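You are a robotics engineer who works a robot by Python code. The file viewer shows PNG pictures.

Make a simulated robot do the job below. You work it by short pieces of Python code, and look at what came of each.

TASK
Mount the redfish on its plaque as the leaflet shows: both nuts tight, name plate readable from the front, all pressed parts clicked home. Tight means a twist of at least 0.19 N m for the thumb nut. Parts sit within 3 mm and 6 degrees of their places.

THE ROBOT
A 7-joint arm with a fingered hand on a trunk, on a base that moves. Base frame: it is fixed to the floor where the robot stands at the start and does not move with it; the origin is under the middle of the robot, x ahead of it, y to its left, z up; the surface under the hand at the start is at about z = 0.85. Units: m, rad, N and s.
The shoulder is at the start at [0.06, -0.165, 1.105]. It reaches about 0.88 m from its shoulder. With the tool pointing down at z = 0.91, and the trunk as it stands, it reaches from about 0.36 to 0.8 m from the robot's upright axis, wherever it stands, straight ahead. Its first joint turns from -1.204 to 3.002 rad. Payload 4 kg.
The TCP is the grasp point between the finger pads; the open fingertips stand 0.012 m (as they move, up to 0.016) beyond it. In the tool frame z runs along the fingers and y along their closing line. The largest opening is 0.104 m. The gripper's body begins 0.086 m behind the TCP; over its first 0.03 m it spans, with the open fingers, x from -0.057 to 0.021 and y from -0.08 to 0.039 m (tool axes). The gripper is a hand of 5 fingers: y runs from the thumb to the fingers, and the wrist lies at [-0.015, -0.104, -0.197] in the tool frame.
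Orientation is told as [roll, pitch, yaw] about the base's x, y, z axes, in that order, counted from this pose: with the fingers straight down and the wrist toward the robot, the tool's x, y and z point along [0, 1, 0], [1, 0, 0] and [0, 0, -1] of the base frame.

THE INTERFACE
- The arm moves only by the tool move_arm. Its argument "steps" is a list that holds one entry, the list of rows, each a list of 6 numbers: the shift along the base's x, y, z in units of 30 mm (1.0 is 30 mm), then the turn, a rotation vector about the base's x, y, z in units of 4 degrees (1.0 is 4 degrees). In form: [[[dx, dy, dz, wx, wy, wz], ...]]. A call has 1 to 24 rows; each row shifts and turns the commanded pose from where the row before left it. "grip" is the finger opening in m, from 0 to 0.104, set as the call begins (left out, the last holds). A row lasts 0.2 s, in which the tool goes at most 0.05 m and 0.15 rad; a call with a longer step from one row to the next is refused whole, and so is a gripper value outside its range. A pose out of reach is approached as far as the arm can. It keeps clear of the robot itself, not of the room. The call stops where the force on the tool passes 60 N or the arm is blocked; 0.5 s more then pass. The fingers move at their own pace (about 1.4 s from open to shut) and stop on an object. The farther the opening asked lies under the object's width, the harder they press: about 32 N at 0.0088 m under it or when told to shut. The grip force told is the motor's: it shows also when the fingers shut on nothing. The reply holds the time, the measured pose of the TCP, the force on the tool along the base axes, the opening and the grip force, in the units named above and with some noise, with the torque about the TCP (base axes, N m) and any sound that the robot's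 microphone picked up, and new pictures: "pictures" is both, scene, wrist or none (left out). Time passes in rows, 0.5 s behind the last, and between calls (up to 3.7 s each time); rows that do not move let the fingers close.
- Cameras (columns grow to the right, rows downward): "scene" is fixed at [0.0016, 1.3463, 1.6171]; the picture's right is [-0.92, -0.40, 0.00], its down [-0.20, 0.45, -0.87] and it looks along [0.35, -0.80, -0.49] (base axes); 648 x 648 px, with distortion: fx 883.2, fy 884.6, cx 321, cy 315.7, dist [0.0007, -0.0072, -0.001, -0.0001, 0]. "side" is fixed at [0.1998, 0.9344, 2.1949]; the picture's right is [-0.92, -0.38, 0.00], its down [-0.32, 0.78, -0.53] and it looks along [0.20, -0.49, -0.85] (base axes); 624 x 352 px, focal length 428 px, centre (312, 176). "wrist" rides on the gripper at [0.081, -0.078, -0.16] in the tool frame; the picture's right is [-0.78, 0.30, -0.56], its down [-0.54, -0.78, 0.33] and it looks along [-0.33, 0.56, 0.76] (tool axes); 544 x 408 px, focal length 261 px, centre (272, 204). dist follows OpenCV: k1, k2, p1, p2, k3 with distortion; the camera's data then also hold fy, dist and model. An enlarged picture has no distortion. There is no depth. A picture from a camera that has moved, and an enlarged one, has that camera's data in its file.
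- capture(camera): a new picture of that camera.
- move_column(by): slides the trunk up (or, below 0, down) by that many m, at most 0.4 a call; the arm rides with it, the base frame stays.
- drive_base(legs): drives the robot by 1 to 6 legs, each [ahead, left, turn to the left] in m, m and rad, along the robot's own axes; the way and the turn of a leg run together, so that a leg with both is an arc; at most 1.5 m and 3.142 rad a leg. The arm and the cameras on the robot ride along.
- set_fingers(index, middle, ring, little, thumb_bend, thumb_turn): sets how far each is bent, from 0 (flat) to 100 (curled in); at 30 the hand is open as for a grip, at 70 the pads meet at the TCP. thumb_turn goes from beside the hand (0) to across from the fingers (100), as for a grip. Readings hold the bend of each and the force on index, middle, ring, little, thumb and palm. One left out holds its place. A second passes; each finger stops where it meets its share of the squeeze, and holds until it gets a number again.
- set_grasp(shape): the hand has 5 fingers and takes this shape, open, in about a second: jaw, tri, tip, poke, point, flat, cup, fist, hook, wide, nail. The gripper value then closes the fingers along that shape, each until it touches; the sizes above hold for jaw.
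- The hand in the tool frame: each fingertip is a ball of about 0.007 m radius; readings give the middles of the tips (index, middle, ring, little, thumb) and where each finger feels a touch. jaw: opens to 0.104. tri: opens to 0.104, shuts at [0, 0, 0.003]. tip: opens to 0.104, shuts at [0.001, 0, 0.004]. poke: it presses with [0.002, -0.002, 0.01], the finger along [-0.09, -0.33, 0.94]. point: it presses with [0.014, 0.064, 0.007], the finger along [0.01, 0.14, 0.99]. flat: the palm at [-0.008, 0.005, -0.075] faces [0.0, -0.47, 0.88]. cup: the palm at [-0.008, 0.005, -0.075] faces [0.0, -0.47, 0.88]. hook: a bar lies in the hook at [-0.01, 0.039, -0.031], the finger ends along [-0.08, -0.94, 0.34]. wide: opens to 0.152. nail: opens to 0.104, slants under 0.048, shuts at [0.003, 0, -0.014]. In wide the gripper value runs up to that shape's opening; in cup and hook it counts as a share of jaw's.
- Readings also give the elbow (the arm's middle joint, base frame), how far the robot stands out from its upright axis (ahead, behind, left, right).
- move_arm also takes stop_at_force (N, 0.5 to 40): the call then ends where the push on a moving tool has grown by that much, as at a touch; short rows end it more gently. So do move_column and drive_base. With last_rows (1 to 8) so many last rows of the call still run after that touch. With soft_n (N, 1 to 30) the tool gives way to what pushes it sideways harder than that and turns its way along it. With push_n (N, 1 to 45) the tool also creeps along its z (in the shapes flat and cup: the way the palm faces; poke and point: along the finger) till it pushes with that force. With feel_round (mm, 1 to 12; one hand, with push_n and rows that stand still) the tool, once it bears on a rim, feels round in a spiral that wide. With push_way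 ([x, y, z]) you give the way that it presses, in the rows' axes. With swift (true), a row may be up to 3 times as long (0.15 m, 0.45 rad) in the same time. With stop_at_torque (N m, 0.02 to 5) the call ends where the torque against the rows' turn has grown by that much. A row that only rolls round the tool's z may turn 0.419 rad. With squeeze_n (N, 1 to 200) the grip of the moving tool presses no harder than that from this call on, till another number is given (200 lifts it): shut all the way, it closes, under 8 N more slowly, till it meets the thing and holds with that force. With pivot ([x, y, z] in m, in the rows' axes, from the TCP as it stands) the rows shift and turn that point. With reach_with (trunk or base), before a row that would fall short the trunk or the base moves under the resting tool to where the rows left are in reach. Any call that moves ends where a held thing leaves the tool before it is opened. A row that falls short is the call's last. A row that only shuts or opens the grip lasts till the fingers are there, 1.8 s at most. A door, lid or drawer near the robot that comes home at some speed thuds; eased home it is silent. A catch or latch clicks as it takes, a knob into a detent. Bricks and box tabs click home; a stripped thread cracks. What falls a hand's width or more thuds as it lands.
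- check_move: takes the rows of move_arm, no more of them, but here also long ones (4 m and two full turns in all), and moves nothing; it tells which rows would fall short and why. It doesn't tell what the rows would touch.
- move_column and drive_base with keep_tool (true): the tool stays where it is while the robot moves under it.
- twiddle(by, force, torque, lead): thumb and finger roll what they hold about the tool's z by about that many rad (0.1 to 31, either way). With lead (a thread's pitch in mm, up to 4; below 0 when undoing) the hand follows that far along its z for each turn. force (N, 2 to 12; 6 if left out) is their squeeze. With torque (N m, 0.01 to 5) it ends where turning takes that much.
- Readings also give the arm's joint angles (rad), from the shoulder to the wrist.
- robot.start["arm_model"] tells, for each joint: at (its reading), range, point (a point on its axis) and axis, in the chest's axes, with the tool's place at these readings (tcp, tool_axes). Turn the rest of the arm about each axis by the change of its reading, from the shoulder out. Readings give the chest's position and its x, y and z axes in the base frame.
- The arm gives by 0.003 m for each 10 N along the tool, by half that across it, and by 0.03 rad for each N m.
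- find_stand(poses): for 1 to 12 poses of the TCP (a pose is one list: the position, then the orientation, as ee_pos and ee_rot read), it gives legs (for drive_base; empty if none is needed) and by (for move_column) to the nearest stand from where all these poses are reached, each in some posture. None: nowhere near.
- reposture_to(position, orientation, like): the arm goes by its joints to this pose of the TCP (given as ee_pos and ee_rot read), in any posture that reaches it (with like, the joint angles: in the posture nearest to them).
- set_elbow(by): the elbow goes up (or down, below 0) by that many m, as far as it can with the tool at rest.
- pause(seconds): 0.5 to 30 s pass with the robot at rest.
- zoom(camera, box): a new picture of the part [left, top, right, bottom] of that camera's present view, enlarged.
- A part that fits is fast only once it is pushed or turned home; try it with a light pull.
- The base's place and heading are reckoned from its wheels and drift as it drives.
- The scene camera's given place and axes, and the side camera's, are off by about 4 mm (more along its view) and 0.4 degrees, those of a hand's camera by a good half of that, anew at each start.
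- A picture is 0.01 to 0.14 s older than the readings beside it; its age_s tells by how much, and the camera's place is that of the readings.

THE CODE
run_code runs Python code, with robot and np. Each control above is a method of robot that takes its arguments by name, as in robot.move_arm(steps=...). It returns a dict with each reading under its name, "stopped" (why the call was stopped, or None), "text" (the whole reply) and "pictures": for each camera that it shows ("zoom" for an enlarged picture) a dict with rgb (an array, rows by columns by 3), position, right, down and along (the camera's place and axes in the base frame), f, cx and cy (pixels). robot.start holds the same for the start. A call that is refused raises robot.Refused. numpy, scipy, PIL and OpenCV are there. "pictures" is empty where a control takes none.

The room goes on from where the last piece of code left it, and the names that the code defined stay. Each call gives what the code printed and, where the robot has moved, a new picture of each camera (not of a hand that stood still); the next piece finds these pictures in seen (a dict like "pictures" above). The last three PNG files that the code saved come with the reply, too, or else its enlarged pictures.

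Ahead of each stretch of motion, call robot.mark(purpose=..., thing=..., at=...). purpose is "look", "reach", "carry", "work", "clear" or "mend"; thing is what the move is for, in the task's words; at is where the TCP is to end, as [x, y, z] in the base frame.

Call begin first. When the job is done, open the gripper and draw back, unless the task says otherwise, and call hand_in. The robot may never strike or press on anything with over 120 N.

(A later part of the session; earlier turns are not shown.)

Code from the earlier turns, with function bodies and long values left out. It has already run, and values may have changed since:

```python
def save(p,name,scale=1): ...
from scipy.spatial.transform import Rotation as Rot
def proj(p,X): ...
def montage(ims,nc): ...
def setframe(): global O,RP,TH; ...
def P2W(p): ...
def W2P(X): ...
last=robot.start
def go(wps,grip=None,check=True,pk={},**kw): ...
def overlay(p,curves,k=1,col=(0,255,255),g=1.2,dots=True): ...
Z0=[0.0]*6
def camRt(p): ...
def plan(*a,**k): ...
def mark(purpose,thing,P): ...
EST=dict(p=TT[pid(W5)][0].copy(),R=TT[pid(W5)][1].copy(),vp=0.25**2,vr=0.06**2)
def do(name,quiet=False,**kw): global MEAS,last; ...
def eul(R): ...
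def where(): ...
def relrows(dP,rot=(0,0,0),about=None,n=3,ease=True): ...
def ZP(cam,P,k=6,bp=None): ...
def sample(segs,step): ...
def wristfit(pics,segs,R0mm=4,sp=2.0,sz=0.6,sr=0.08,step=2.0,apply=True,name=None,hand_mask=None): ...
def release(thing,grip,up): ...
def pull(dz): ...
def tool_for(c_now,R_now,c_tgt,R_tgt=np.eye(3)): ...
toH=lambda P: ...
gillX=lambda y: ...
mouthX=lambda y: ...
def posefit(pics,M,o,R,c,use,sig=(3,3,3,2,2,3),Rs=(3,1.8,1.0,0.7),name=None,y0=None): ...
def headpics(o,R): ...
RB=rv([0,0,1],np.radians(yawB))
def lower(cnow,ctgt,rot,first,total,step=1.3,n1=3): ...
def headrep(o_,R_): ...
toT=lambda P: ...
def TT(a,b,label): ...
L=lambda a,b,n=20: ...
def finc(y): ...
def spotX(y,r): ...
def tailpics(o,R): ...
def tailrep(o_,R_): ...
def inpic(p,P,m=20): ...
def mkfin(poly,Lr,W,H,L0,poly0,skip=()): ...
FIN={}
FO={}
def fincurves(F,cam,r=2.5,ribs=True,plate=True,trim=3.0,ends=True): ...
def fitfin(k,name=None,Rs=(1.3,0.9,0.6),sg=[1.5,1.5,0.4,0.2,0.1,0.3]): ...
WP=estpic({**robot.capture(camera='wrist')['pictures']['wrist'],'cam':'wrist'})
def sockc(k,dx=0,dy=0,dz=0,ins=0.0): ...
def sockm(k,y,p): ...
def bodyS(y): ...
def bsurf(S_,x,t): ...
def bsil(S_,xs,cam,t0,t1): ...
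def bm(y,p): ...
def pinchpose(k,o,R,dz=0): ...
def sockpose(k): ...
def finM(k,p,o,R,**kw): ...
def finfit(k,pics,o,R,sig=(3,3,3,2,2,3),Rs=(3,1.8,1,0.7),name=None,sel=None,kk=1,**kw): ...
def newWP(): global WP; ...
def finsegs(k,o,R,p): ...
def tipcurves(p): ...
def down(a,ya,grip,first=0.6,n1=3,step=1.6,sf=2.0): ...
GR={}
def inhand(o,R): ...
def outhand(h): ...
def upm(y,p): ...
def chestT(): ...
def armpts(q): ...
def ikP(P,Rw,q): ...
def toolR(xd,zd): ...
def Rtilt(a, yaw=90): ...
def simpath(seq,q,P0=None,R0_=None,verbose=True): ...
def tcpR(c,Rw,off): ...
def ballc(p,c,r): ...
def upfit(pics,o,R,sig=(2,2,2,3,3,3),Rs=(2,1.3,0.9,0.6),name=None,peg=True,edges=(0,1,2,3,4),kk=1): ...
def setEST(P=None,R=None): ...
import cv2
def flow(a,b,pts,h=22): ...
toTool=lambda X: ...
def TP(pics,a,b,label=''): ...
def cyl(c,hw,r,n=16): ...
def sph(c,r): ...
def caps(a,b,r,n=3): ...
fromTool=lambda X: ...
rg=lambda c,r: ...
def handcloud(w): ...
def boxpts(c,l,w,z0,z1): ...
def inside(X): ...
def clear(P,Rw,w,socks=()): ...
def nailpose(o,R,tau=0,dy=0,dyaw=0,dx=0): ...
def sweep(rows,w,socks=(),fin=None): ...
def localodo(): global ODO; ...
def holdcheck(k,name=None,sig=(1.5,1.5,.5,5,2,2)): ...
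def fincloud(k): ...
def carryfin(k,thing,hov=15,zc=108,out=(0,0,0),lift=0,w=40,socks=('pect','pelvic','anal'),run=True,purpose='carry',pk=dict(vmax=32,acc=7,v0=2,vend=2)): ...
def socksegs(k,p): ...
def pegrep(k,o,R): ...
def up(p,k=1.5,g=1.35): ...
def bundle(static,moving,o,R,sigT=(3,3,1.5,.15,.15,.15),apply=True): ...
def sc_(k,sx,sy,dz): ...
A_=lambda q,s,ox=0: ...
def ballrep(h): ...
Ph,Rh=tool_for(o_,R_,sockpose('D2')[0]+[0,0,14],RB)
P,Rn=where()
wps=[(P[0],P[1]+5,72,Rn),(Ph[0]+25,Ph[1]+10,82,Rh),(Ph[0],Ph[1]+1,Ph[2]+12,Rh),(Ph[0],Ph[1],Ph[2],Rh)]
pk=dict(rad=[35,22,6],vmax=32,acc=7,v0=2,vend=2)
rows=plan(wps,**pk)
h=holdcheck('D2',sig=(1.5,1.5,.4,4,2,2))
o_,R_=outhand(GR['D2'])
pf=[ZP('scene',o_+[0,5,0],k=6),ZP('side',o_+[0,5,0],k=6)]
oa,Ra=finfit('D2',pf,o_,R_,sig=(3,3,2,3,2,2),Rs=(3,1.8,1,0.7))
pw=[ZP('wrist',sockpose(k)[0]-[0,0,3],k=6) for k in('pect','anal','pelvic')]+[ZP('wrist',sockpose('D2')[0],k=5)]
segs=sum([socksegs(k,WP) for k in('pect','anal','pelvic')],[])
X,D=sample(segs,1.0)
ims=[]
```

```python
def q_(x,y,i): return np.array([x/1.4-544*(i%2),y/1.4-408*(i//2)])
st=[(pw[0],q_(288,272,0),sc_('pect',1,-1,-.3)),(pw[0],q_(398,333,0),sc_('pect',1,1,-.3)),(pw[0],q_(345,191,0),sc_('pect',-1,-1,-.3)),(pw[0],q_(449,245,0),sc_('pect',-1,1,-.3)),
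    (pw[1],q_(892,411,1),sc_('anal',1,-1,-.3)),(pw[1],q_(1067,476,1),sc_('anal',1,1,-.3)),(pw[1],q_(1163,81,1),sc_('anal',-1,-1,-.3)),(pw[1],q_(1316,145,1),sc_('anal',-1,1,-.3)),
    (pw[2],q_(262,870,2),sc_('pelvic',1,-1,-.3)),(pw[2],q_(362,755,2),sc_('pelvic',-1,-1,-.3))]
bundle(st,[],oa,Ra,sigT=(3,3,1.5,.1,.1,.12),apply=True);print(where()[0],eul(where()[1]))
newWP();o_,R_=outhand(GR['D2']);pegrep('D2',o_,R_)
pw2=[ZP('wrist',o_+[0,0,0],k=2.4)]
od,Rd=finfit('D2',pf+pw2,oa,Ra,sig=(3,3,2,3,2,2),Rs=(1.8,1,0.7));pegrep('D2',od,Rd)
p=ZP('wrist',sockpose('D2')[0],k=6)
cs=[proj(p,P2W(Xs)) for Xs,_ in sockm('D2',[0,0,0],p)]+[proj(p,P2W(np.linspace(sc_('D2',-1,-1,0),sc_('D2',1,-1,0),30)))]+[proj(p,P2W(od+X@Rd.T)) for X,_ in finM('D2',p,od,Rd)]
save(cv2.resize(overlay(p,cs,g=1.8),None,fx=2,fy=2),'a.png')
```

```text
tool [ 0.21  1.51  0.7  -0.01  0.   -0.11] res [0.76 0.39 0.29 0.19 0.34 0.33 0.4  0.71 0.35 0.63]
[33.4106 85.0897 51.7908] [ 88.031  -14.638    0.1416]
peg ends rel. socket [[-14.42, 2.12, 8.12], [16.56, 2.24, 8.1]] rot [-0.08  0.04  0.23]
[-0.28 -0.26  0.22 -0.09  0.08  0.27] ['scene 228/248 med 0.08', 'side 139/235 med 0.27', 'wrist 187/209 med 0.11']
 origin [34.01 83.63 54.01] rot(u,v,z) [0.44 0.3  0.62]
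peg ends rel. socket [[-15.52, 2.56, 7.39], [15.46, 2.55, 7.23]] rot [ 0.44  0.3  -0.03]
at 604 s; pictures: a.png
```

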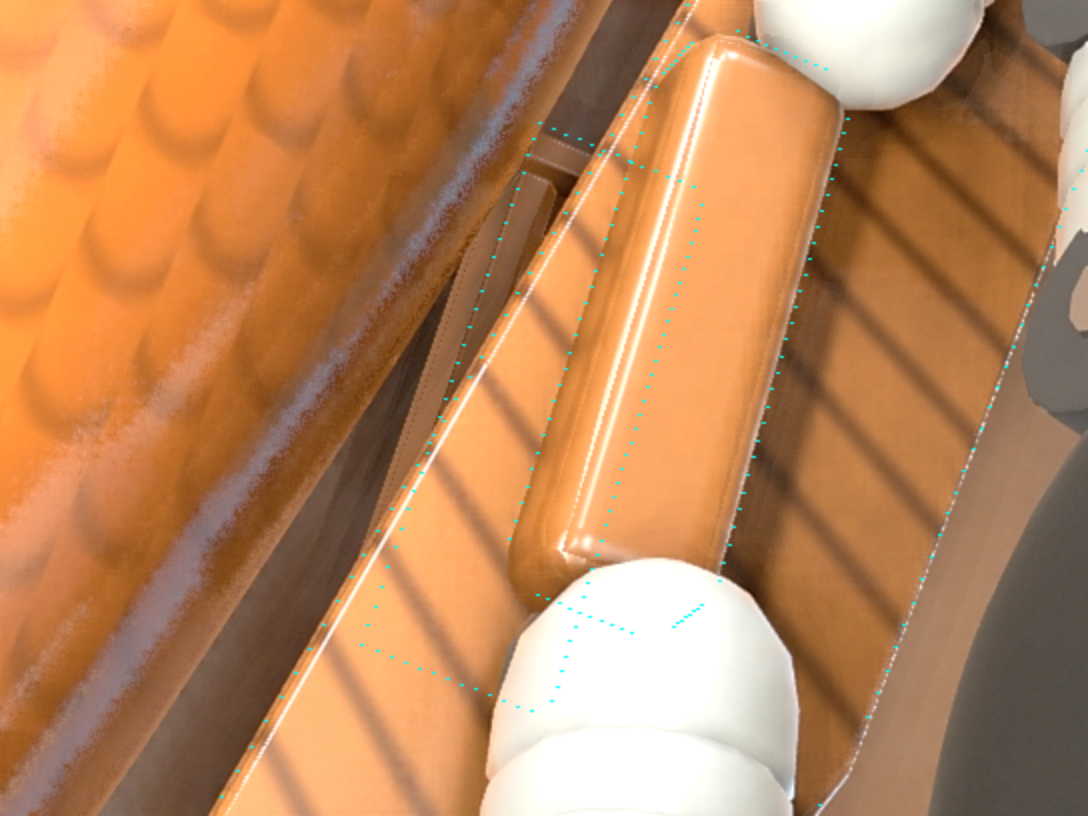

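```python
localodo()
cn=od+Rd@np.array([0.2,-0.05,-7.]);rot=np.degrees(Rot.from_matrix(RB@Rd.T).as_rotvec())*0.7;ct=sockpose('D2')[0]
GR['D2']=inhand(od,Rd)
mark('work','rear dorsal fin',where()[0]+[0,-2.5,-14.3])
rows=lower(cn,ct,rot,4.8,18.5,step=1.3,n1=3)
r=do('move_arm',steps=[rows],stop_at_force=9)
pegrep('D2',*outhand(GR['D2']))
```

```text
local bias [ 1.   0.9 -1.1]
t=606.9 P=[33.6 83.3 36.7] yaw,tU,tV=[ 88.07 -15.01   0.04] F=[ 3.1 -0.7  7.1] M=[0.05 0.01 0.  ] w=29.8 ff=7.4 stop=None
   > touch: [[0.0012, 0.0166, -0.0112], -, -, -, [0.0003, -0.0189, -0.0114]]
   > heard: snap
peg ends rel. socket [[-15.39, 0.69, -7.72], [15.59, 0.69, -7.84]] rot [0.07 0.22 0.  ]
at 607 s; pictures: scene, wrist, side
```

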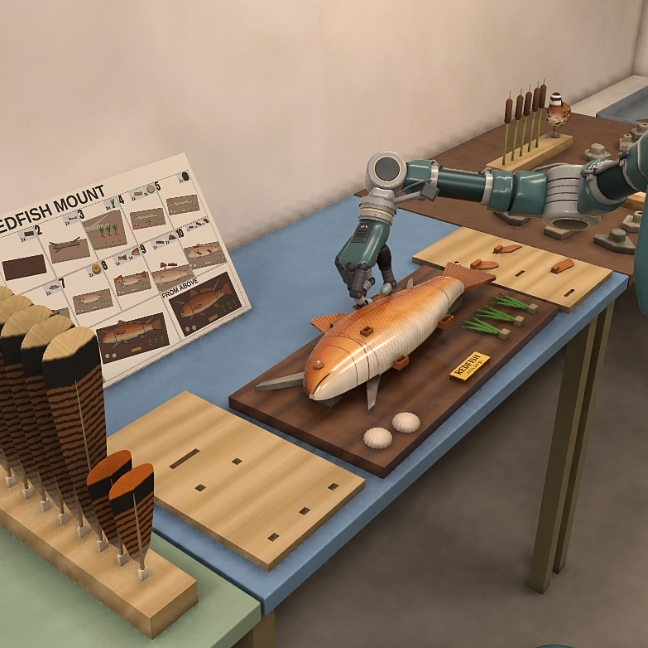

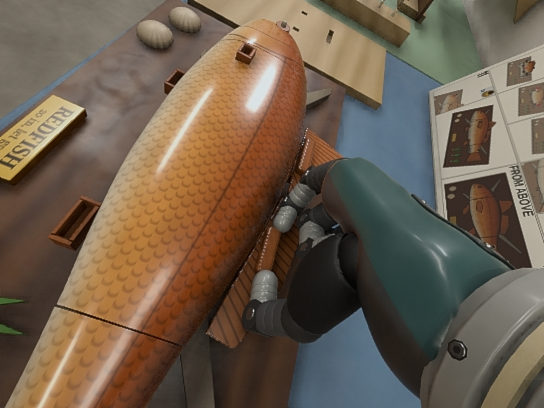

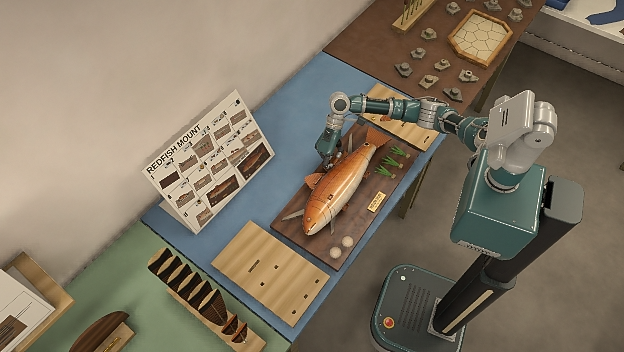

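```python
f=pull(5.6);print(f);pegrep('D2',*outhand(GR['D2']))
for k,w in(('anal',25),('pelvic',19)):
  print(k,np.round(FIN[k]['poly'],1).tolist())
  for tau in(0,10,15,18,22,26):
    print(tau,[(float(c[0]),c[1]) for c in[(clear(*nailpose(*sockpose(k),tau,dy,dyaw),w_,('pect',))) for dy,dyaw in[(0,0),(-1.5,0)] for w_ in(w,w+11)]])
```

```text
t=607.8 P=[33.6 82.5 38.2] yaw,tU,tV=[ 88.09 -15.14  -0.09] F=[ 1.9  0.8 -2.2] M=[-0.07  0.   -0.02] w=29.2 ff=7.3 stop=None
   > mean force: [0.81, -1.9, -0.97]
   > touch: [[0.0019, 0.0167, -0.0119], -, -, -, [0.0001, -0.0197, -0.0113]]
-0.97
peg ends rel. socket [[-15.34, -0.09, -6.29], [15.64, -0.07, -6.34]] rot [-0.07  0.09  0.03]
anal [[-17.5, 2.1], [18.1, 8.2], [39.7, -20.3], [30.0, -35.8], [9.4, -28.8]]
0 [(-5.2, 'ring'), (-5.2, 'ring'), (-5.0, 'ring'), (-5.0, 'ring')]
10 [(-0.1, 'middle'), (-0.1, 'middle'), (0.8, 'middle'), (0.8, 'middle')]
15 [(2.3, 'middle'), (2.3, 'middle'), (3.2, 'middle'), (3.2, 'middle')]
18 [(3.7, 'middle'), (3.3, 'index DIP'), (4.7, 'middle'), (4.7, 'index DIP')]
22 [(4.8, 'index DIP'), (4.2, 'index DIP'), (6.2, 'index DIP'), (5.5, 'index DIP')]
26 [(5.7, 'index DIP'), (5.1, 'index DIP'), (7.1, 'index DIP'), (6.4, 'index DIP')]
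pelvic [[-13.7, 6.7], [17.3, 2.4], [45.7, -12.9], [49.2, -27.8], [12.9, -22.0]]
0 [(-9.5, 'ring'), (-9.5, 'ring'), (-9.0, 'ring'), (-9.0, 'ring')]
10 [(-1.5, 'ring'), (-1.5, 'ring'), (-1.0, 'ring'), (-1.0, 'ring')]
15 [(0.5, 'thumb IP'), (0.6, 'thumb IP'), (1.9, 'thumb IP'), (2.0, 'thumb IP')]
18 [(1.1, 'thumb IP'), (1.2, 'thumb IP'), (2.5, 'thumb IP'), (2.6, 'thumb IP')]
22 [(2.0, 'thumb IP'), (2.1, 'thumb IP'), (3.4, 'thumb IP'), (3.5, 'thumb IP')]
26 [(2.9, 'thumb IP'), (2.9, 'thumb IP'), (4.2, 'thumb IP'), (4.3, 'thumb IP')]
at 608 s; pictures: scene, wrist, side
```

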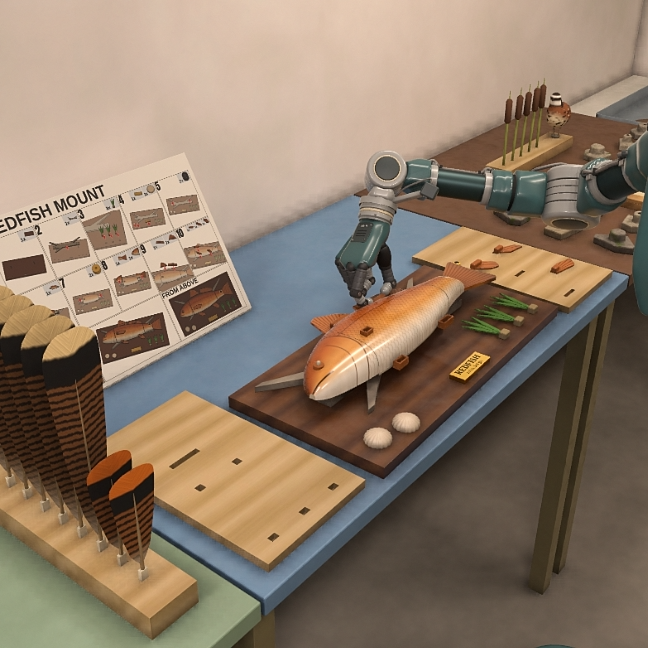

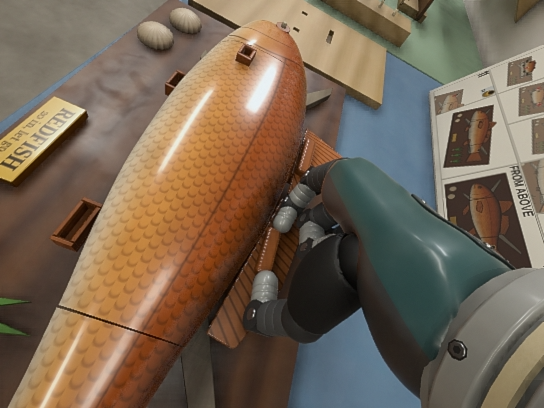

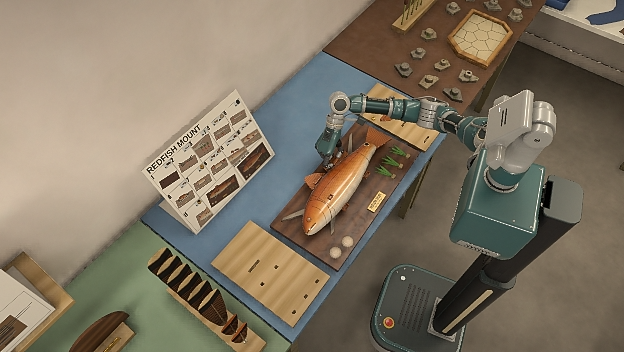

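```python
Pg,Rg=nailpose(*FO['anal'],20,-1.0,0);print(Pg,eul(Rg))
P,Rn=where()
wps=[(P[0],P[1]+2,P[2]+22,Rn),(P[0]+25,P[1]+8,80,Rn),(Pg[0]-35,Pg[1]+5,72,Rg),(Pg[0],Pg[1],Pg[2]+45,Rg),(Pg[0],Pg[1],Pg[2]+21,Rg)]
pk=dict(rad=[10,25,30,12],vmax=42,acc=10,v0=2,vend=2)
rows=plan(wps,**pk);sweep(rows,40,('pect',));print(robot.check_move(steps=[rows])['text'][:60])
r=release('rear dorsal fin',0.040,40)
mark('reach','anal fin',Pg)
r=go(wps,pk=pk)
newWP()
pw=[ZP('wrist',FO['anal'][0]+[10,-10,4],k=3),ZP('wrist',FO['pelvic'][0]+[15,-10,4],k=2.6)]
segs=sum([finsegs(k,*FO[k],WP) for k in('anal','pelvic')],[])
x=wristfit(pw,segs,R0mm=4,sp=3,sz=1.5,sr=0.15,step=1.5,name='wf.png',apply=False)
pf=[ZP('scene',sockpose('D2')[0]+[0,5,4],k=6),ZP('side',sockpose('D2')[0]+[0,5,4],k=6)]
o1,R1=finfit('D2',pf,*sockpose('D2'),sig=(1.5,1.5,1.5,2,2,2),Rs=(2,1.2,0.8),name='d1.png');pegrep('D2',o1,R1)
```

```text
[348.8392  65.0307  -5.4512] [88.375  19.9926 -0.5557]
clearance 6 16 31 39 41 44 45 51 68 82 98 109 112 111 111
every row is in reach
fingertips at the last pose, as now be
t=609.1 P=[33.6 82.6 38.4] yaw,tU,tV=[ 88.11 -15.14  -0.1 ] F=[ 0.1 -0.6  1. ] M=[ 0.01  0.02 -0.04] w=41.0 ff=0.1 stop=None
   > mean force: [0.73, -0.78, -0.8]
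15 rows
t=612.8 P=[347.9  66.   16. ] yaw,tU,tV=[88.24 20.11 -0.39] F=[-0.3 -0.5 -0.9] M=[-0.01 -0.01  0.03] w=41.0 ff=0.0 stop=None
wristfit d= [-0.6  -1.19  1.12  0.04  0.06 -0.16] n=204 inl=177 med=0.11 mm
[ 0.17  0.55 -0.02  0.09 -0.37  0.53] ['scene 151/204 med 0.12', 'side 160/240 med 0.13']
 origin [34.26 81.69 39.67] rot(u,v,z) [ 0.09 -0.37  1.18]
peg ends rel. socket [[-15.21, 0.43, -7.12], [15.77, 0.72, -6.92]] rot [ 0.09 -0.37  0.53]
at 613 s; pictures: scene, wrist, side, wf.png, d1.png
```

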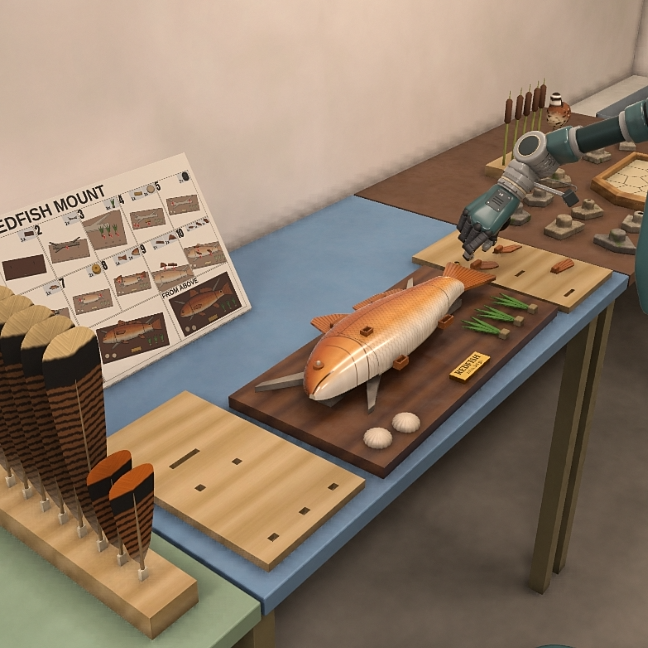

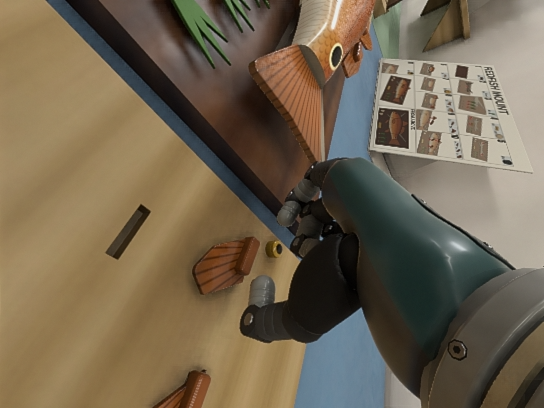

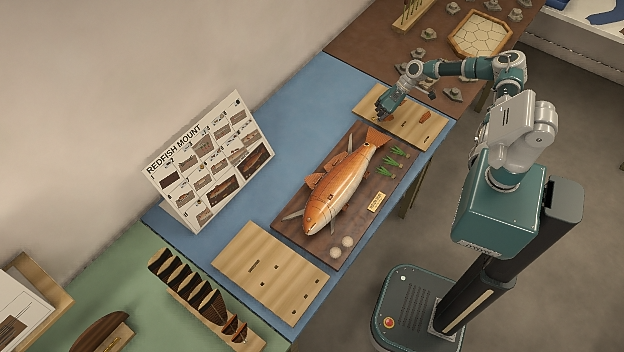

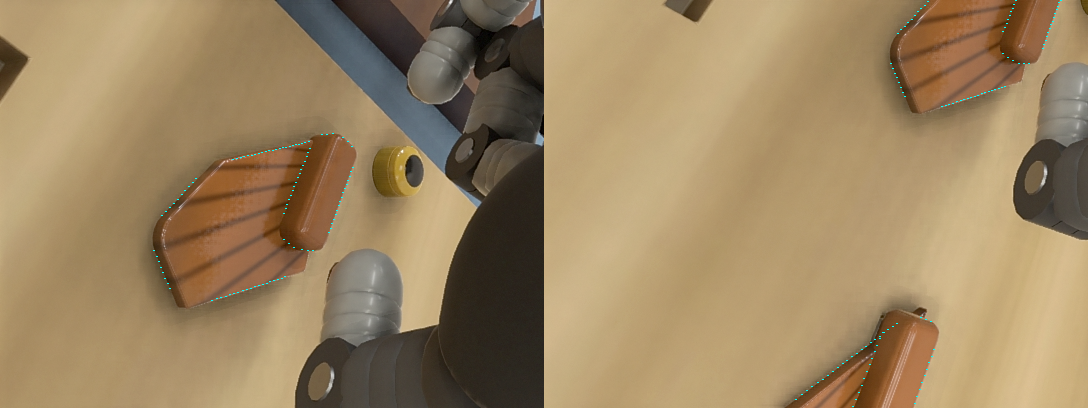

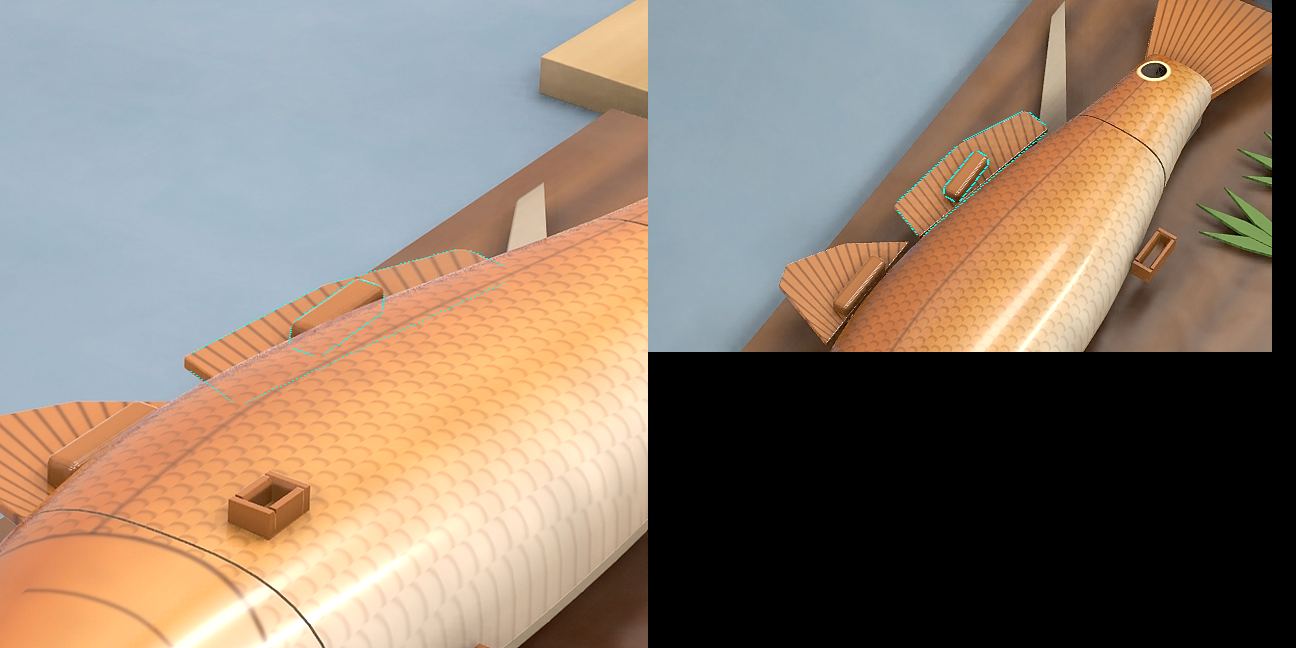

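```python
x=wristfit(pw,segs,R0mm=4,sp=3,sz=1.5,sr=0.1,step=1.5,apply=True);localodo()
newWP();EYEP=[ZP('wrist',np.array([326,92,0.]),k=6)]
def balls(p):
    ft=np.array(last['fingertips'])*1000;Rt=RP.T@EST['R'];cs=[]
    for i,rr in((0,7),(4,8)):
        c=where()[0]+Rt@ft[i];q=proj(p,P2W(c));d=np.linalg.norm(P2W(c)-camRt(p)[1])*1000
        cs.append(q+rr*p['f']/d*np.array([[np.cos(a),np.sin(a)] for a in np.linspace(0,6.28,30)]))
    return cs
pf=[ZP('scene',FO['anal'][0]+[0,0,15],k=7),ZP('side',FO['anal'][0]+[0,0,15],k=8)]
ims=[overlay(p,balls(p)+[proj(p,P2W(FO['anal'][0]+X@FO['anal'][1].T)) for X,_ in finM('anal',p,*FO['anal'])],g=1.3) for p in pf]
save(cv2.resize(montage(ims,2),None,fx=1.3,fy=1.3),'a.png');save(EYEP[0]['rgb'],'e.png')
```

```text
wristfit d= [-0.61 -1.18  1.09  0.02  0.05 -0.13] n=204 inl=177 med=0.10 mm
tool [347.31  64.8   17.09] [88.1  20.12 -0.39]
local bias [ 0.9 -0.7 -0.2]
at 613 s; pictures: a.png, e.png
```

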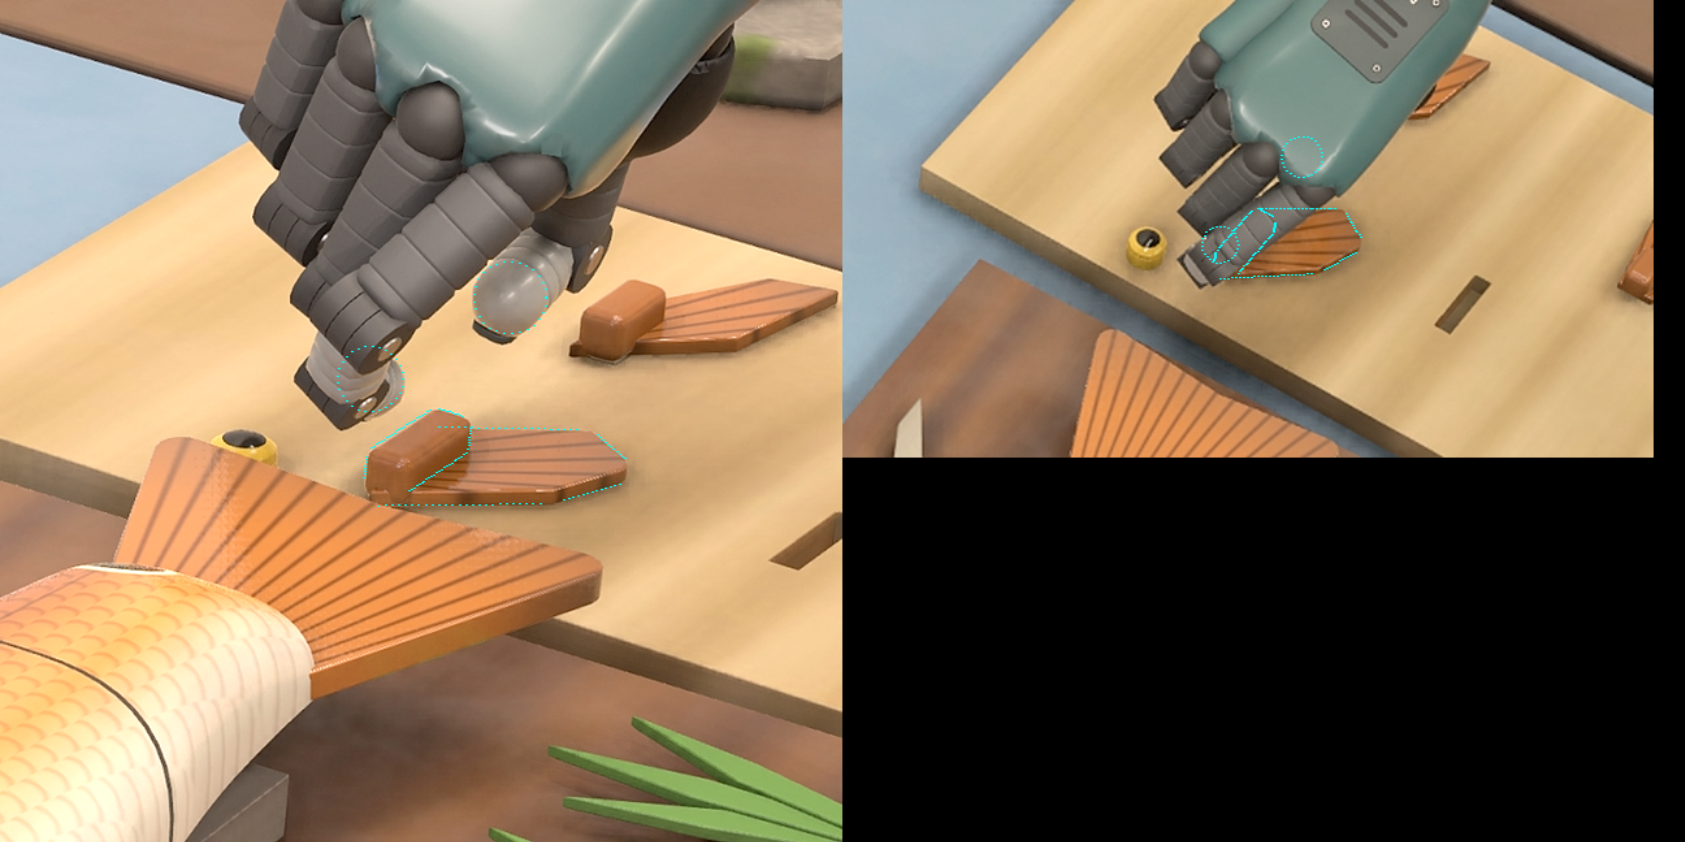

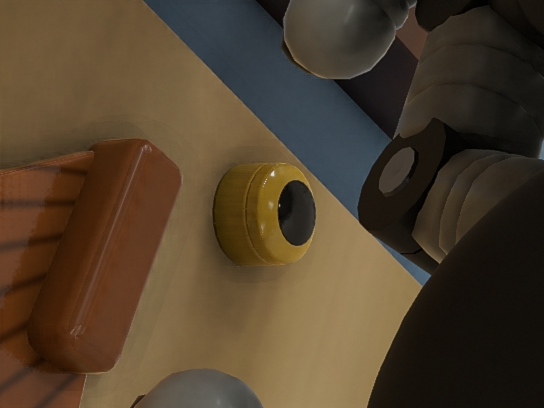

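```python
Pg,Rg=nailpose(*FO['anal'],20,0.7,0);print(Pg,clear(*nailpose(*sockpose('anal'),20,0.7,0),25,('pect',)))
r=down(Pg+[0,0,-2.0],Rg,0.036,first=0.62,n1=4,step=1.3,sf=2.0)
if abs(W2P(EST['p'])[2]-Pg[2])<3:
    r=do('move_arm',steps=[[Z0,Z0,Z0]],grip=0.0,squeeze_n=7,push_n=2)
GR['anal']=inhand(*FO['anal']);ballrep(GR['anal'])
h=holdcheck('anal',name='h.png',sig=(2,2,1,1,1,1.5));ballrep(h)
ps=ZP('scene',FO['anal'][0]+[0,0,8],k=8);save(ps['rgb'],'g.png')
```

```text
[348.8845  66.7301  -5.4512] (np.float64(3.8), 'index DIP')
t=615.4 P=[349.   66.7  -7.3] yaw,tU,tV=[88.31 20.01 -0.71] F=[-0.3  0.2  0.4] M=[ 0.03 -0.01 -0.02] w=35.3 ff=0.1 stop=None
   > touch: [-, -, -, -, [0.0066, -0.0202, -0.008]]
t=617.3 P=[349.8  66.5  -6.4] yaw,tU,tV=[88.23 20.02 -0.99] F=[0.  0.8 3.3] M=[-0.03 -0.03  0.05] w=25.1 ff=6.8 stop=None
   > mean force: [-0.11, 0.09, 3.07]
   > touch: [[0.002, 0.0151, -0.0112], -, -, -, [0.0011, -0.0167, -0.0122]]
   index ball in fin frame [-19.1  -3.2  11.8]
   thumb ball in fin frame [21.4 -3.2 13.7]
[-0.1   0.01 -0.63 -0.28  0.12  0.49] ['wrist 119/133 med 0.11']
 origin [349.36  62.66  -6.7 ] rot(u,v,z) [-0.28  0.11 -1.04]
 in hand [ 3.7   0.31 -0.98] change [0.25 0.12 0.58] [-0.3  0.3 -0.4]
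   index ball in fin frame [-19.   -3.1  12.4]
   thumb ball in fin frame [21.5 -3.5 14.4]
at 617 s; pictures: scene, wrist, side, h.png, g.png
```

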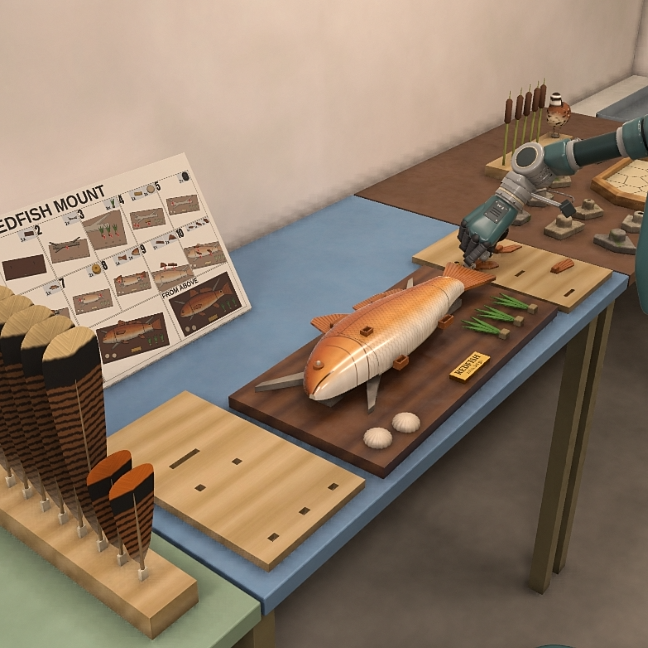

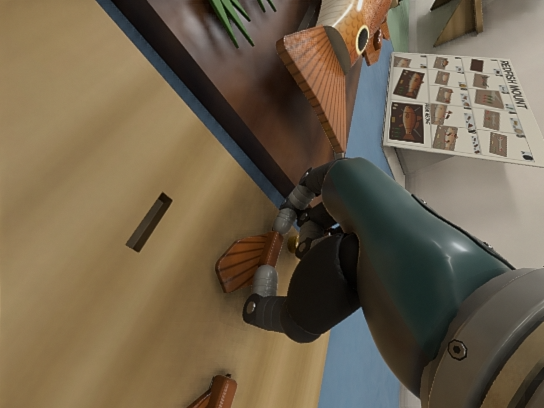

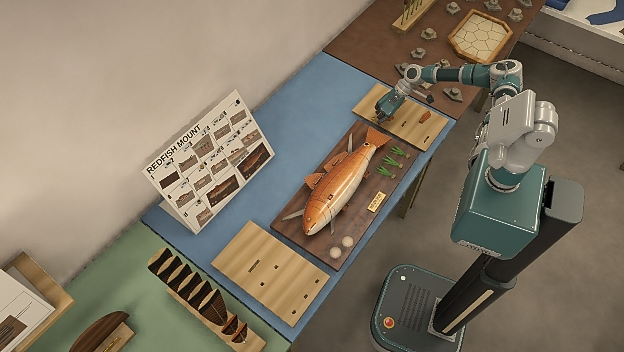

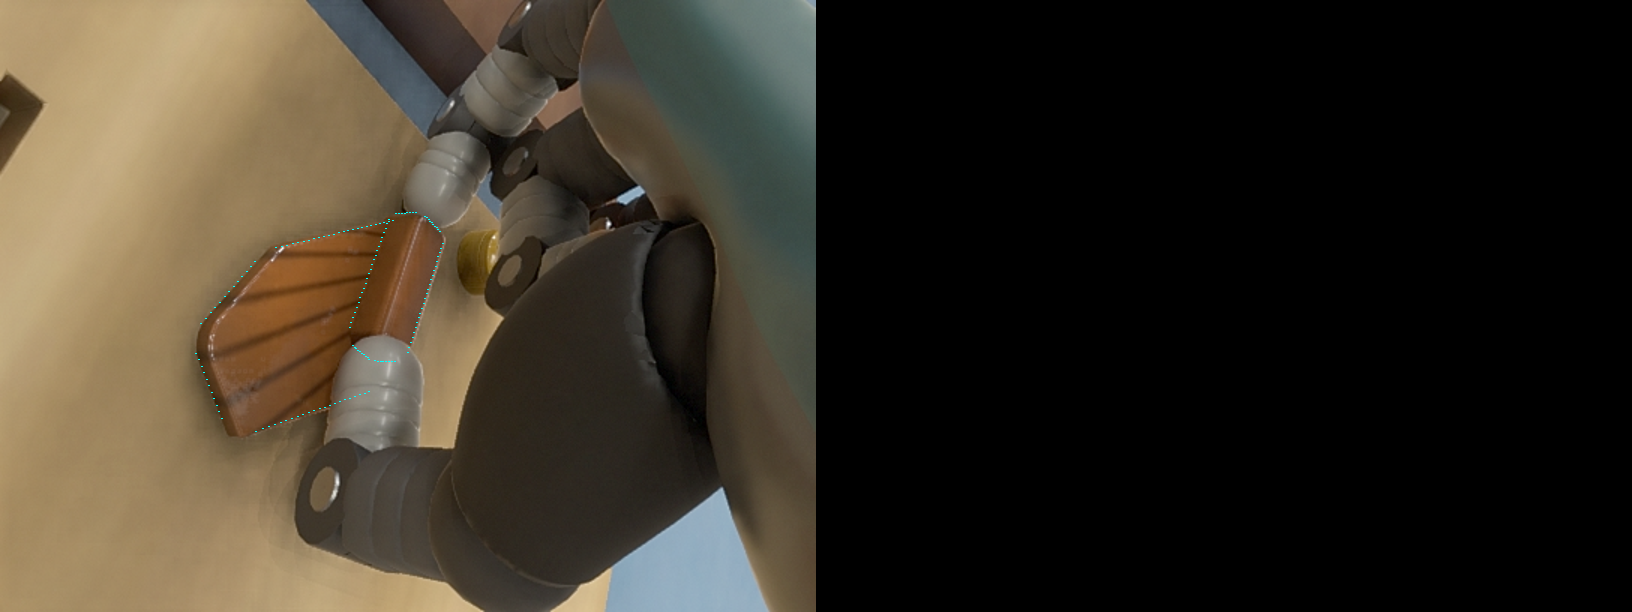

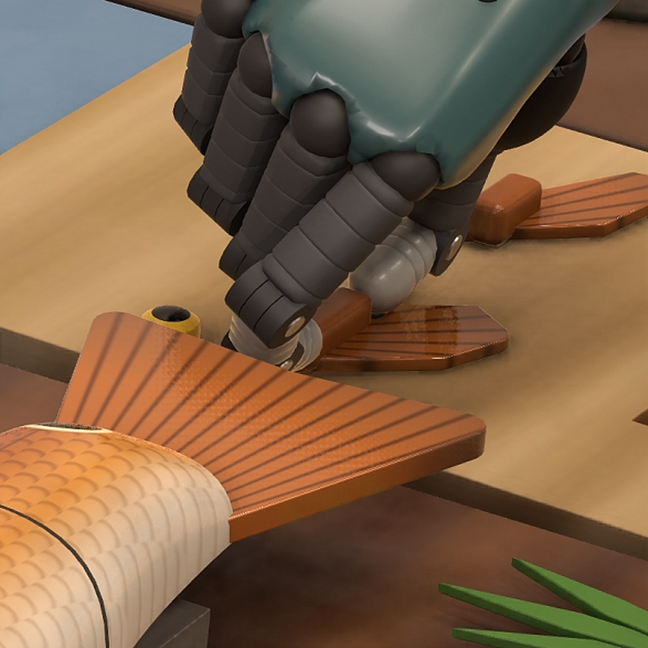

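```python
GR['anal']=((GR['anal'][0]+h[0])/2,GR['anal'][1])
o_,R_=outhand(GR['anal']);Ph,Rh=tool_for(o_,R_,sockpose('anal')[0],RB)
mark('carry','anal fin',Ph)
r=do('move_arm',steps=[relrows([0,0,3],n=1)+relrows([0,0,5],n=1)+relrows([0,0,8],n=1)+relrows([0,0,8],n=1)])
FIN['anal']['zb']=0.3
h=holdcheck('anal',name='h.png',sig=(1.5,1.5,.5,4,2,2));ballrep(h)
o_,R_=outhand(GR['anal']);Ph,Rh=tool_for(o_,R_,sockpose('anal')[0]+[0,0,14],RB);P,Rn=where();print(Ph,eul(Rh))
wps=[(P[0]-5,P[1]-15,78,Rn),(Ph[0]+40,Ph[1]-12,88,Rh),(Ph[0],Ph[1]-1.5,Ph[2]+14,Rh),(Ph[0],Ph[1],Ph[2],Rh)]
pk=dict(rad=[35,25,7],vmax=32,acc=7,v0=2,vend=2);rows=plan(wps,**pk);print(len(rows));sweep(rows,25,('pect','anal'),fincloud('anal'));print(robot.check_move(steps=[rows])['text'][:60])
```

```text
t=618.5 P=[349.4  65.9  16.3] yaw,tU,tV=[88.26 19.97 -0.99] F=[ 1.4  0.2 -0.1] M=[ 0.    0.   -0.02] w=24.6 ff=6.6 stop=None
   > touch: [[0.0025, 0.0152, -0.0111], -, -, -, [0.0021, -0.0163, -0.0131]]
[ 0.12 -0.18 -0.34  0.27  1.21  0.19] ['wrist 115/130 med 0.08']
 origin [348.96  61.95  15.9 ] rot(u,v,z) [ 0.2   1.2  -1.32]
 in hand [ 3.83  0.3  -1.  ] change [0.25 0.05 0.27] [-1.2 -0.2  0.2]
   index ball in fin frame [-19.3  -2.9  12.1]
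   thumb ball in fin frame [21.  -4.2 14.5]
[ 60.5323 -32.8069  53.7176] [90.5477 20.041  -0.1949]
17
clearance 115/156 115/154 117/152 114/143 97/118 76/90 55/63 45/41 39/29 39/29 44/34 46/37 40/31 29/21 20/12 14/8 11/6
every row is in reach
fingertips at the last pose, as now be
at 619 s; pictures: scene, wrist, side, h.png
```

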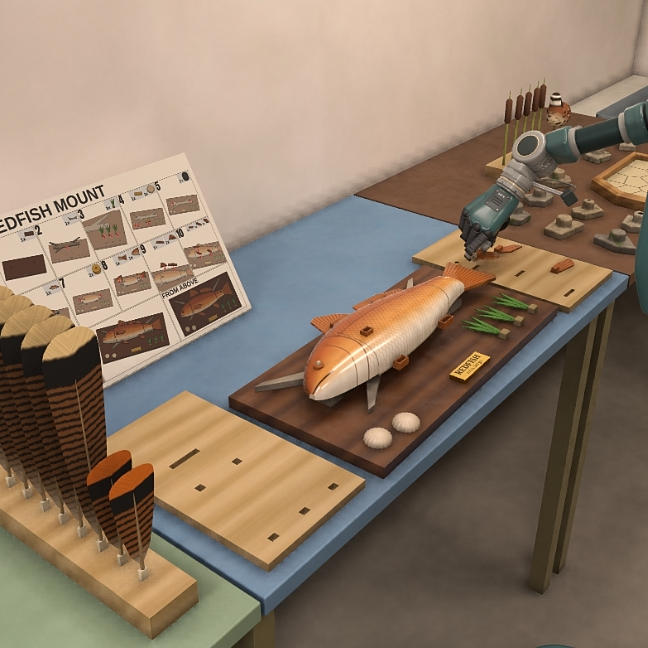

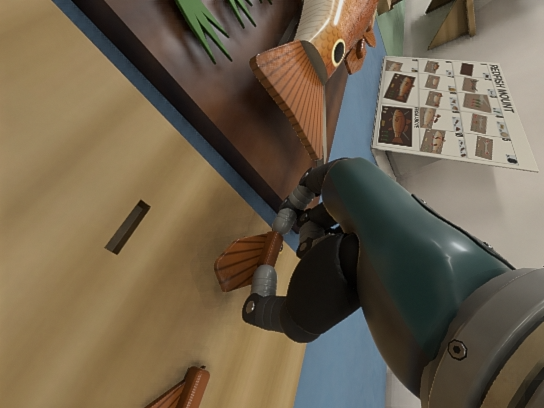

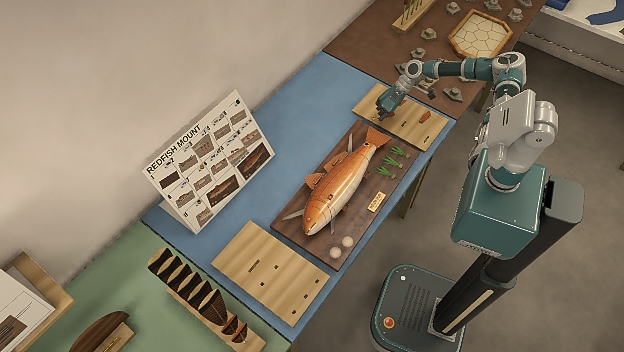

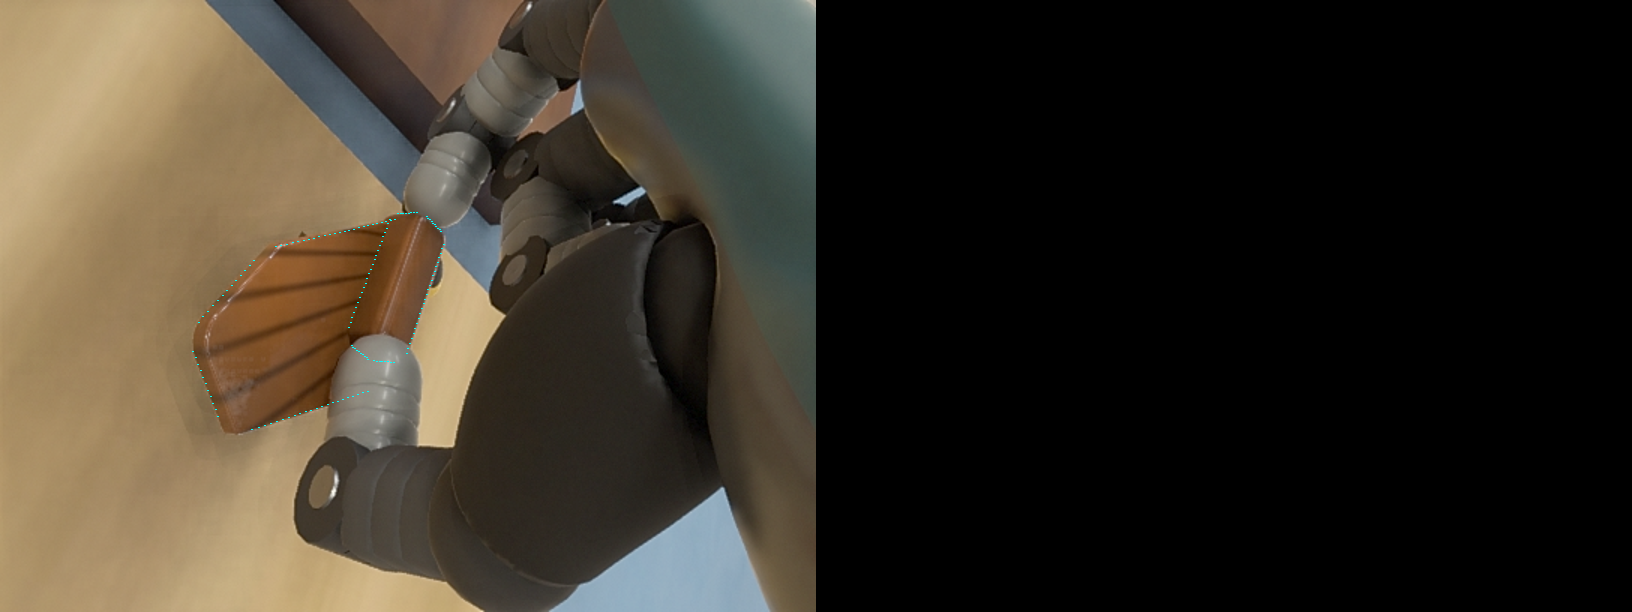

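```python
r=go(wps,pk=pk)
def hoverlook(k,kw=3):
    global pf,pw,oa,Ra
    h=holdcheck(k,sig=(1.5,1.5,.4,4,2,2));ballrep(h)
    o_,R_=outhand(GR[k]);pegrep(k,o_,R_)
    pf=[ZP('scene',o_+[8,-5,0],k=7),ZP('side',o_+[8,-5,0],k=7)];pw=[ZP('wrist',o_+[8,-5,-8],k=kw)]
    oa,Ra=finfit(k,pf,o_,R_,sig=(3,3,2,3,2,2),Rs=(3,1.8,1,0.7));pegrep(k,oa,Ra)
    ims=[]
    for p in pf+pw:
        cs=[proj(p,P2W(oa+X@Ra.T)) for X,_ in finM(k,p,oa,Ra)]+[proj(p,P2W(sample(socksegs(k,p),1.0)[0]))]
        ims.append(overlay(p,cs,g=1.3))
    save(cv2.resize(montage(ims[:2],2),None,fx=1.2,fy=1.2),'h.png');save(cv2.resize(ims[2],None,fx=2,fy=2),'w.png');return h
h=hoverlook('anal')
```

```text
17 rows
t=622.2 P=[ 61.3 -33.2  54. ] yaw,tU,tV=[90.84 20.1   0.15] F=[-0.3  0.3 -0.3] M=[0. 0. 0.] w=24.5 ff=7.4 stop=None
   > touch: [[0.0008, 0.014, -0.012], -, -, -, [0.0016, -0.0161, -0.0134]]
[ 0.51 -0.13 -0.26 -5.63 -0.21 -0.73] ['wrist 114/136 med 0.11']
 origin [ 61.6  -37.96  53.75] rot(u,v,z) [-5.57  0.08  0.19]
 in hand [ 4.52 -0.26 -1.38] change [ 0.95 -0.52 -0.1 ] [0.4 5.6 0.6]
   index ball in fin frame [-19.5  -3.7  12.1]
   thumb ball in fin frame [20.8 -4.4 13.5]
peg ends rel. socket [[-11.97, -0.5, 7.34], [13.41, -0.38, 7.24]] rot [0.06 0.24 0.28]
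[ 1.41  1.08 -1.03 -2.38  0.09 -1.59] ['scene 89/126 med 0.16', 'side 47/76 med 0.21']
 origin [ 62.46 -36.29  52.95] rot(u,v,z) [-2.32  0.36 -0.67]
peg ends rel. socket [[-10.58, 0.3, 6.34], [14.79, -0.29, 6.19]] rot [-2.31  0.37 -1.32]
at 622 s; pictures: scene, wrist, side, h.png, w.png
```

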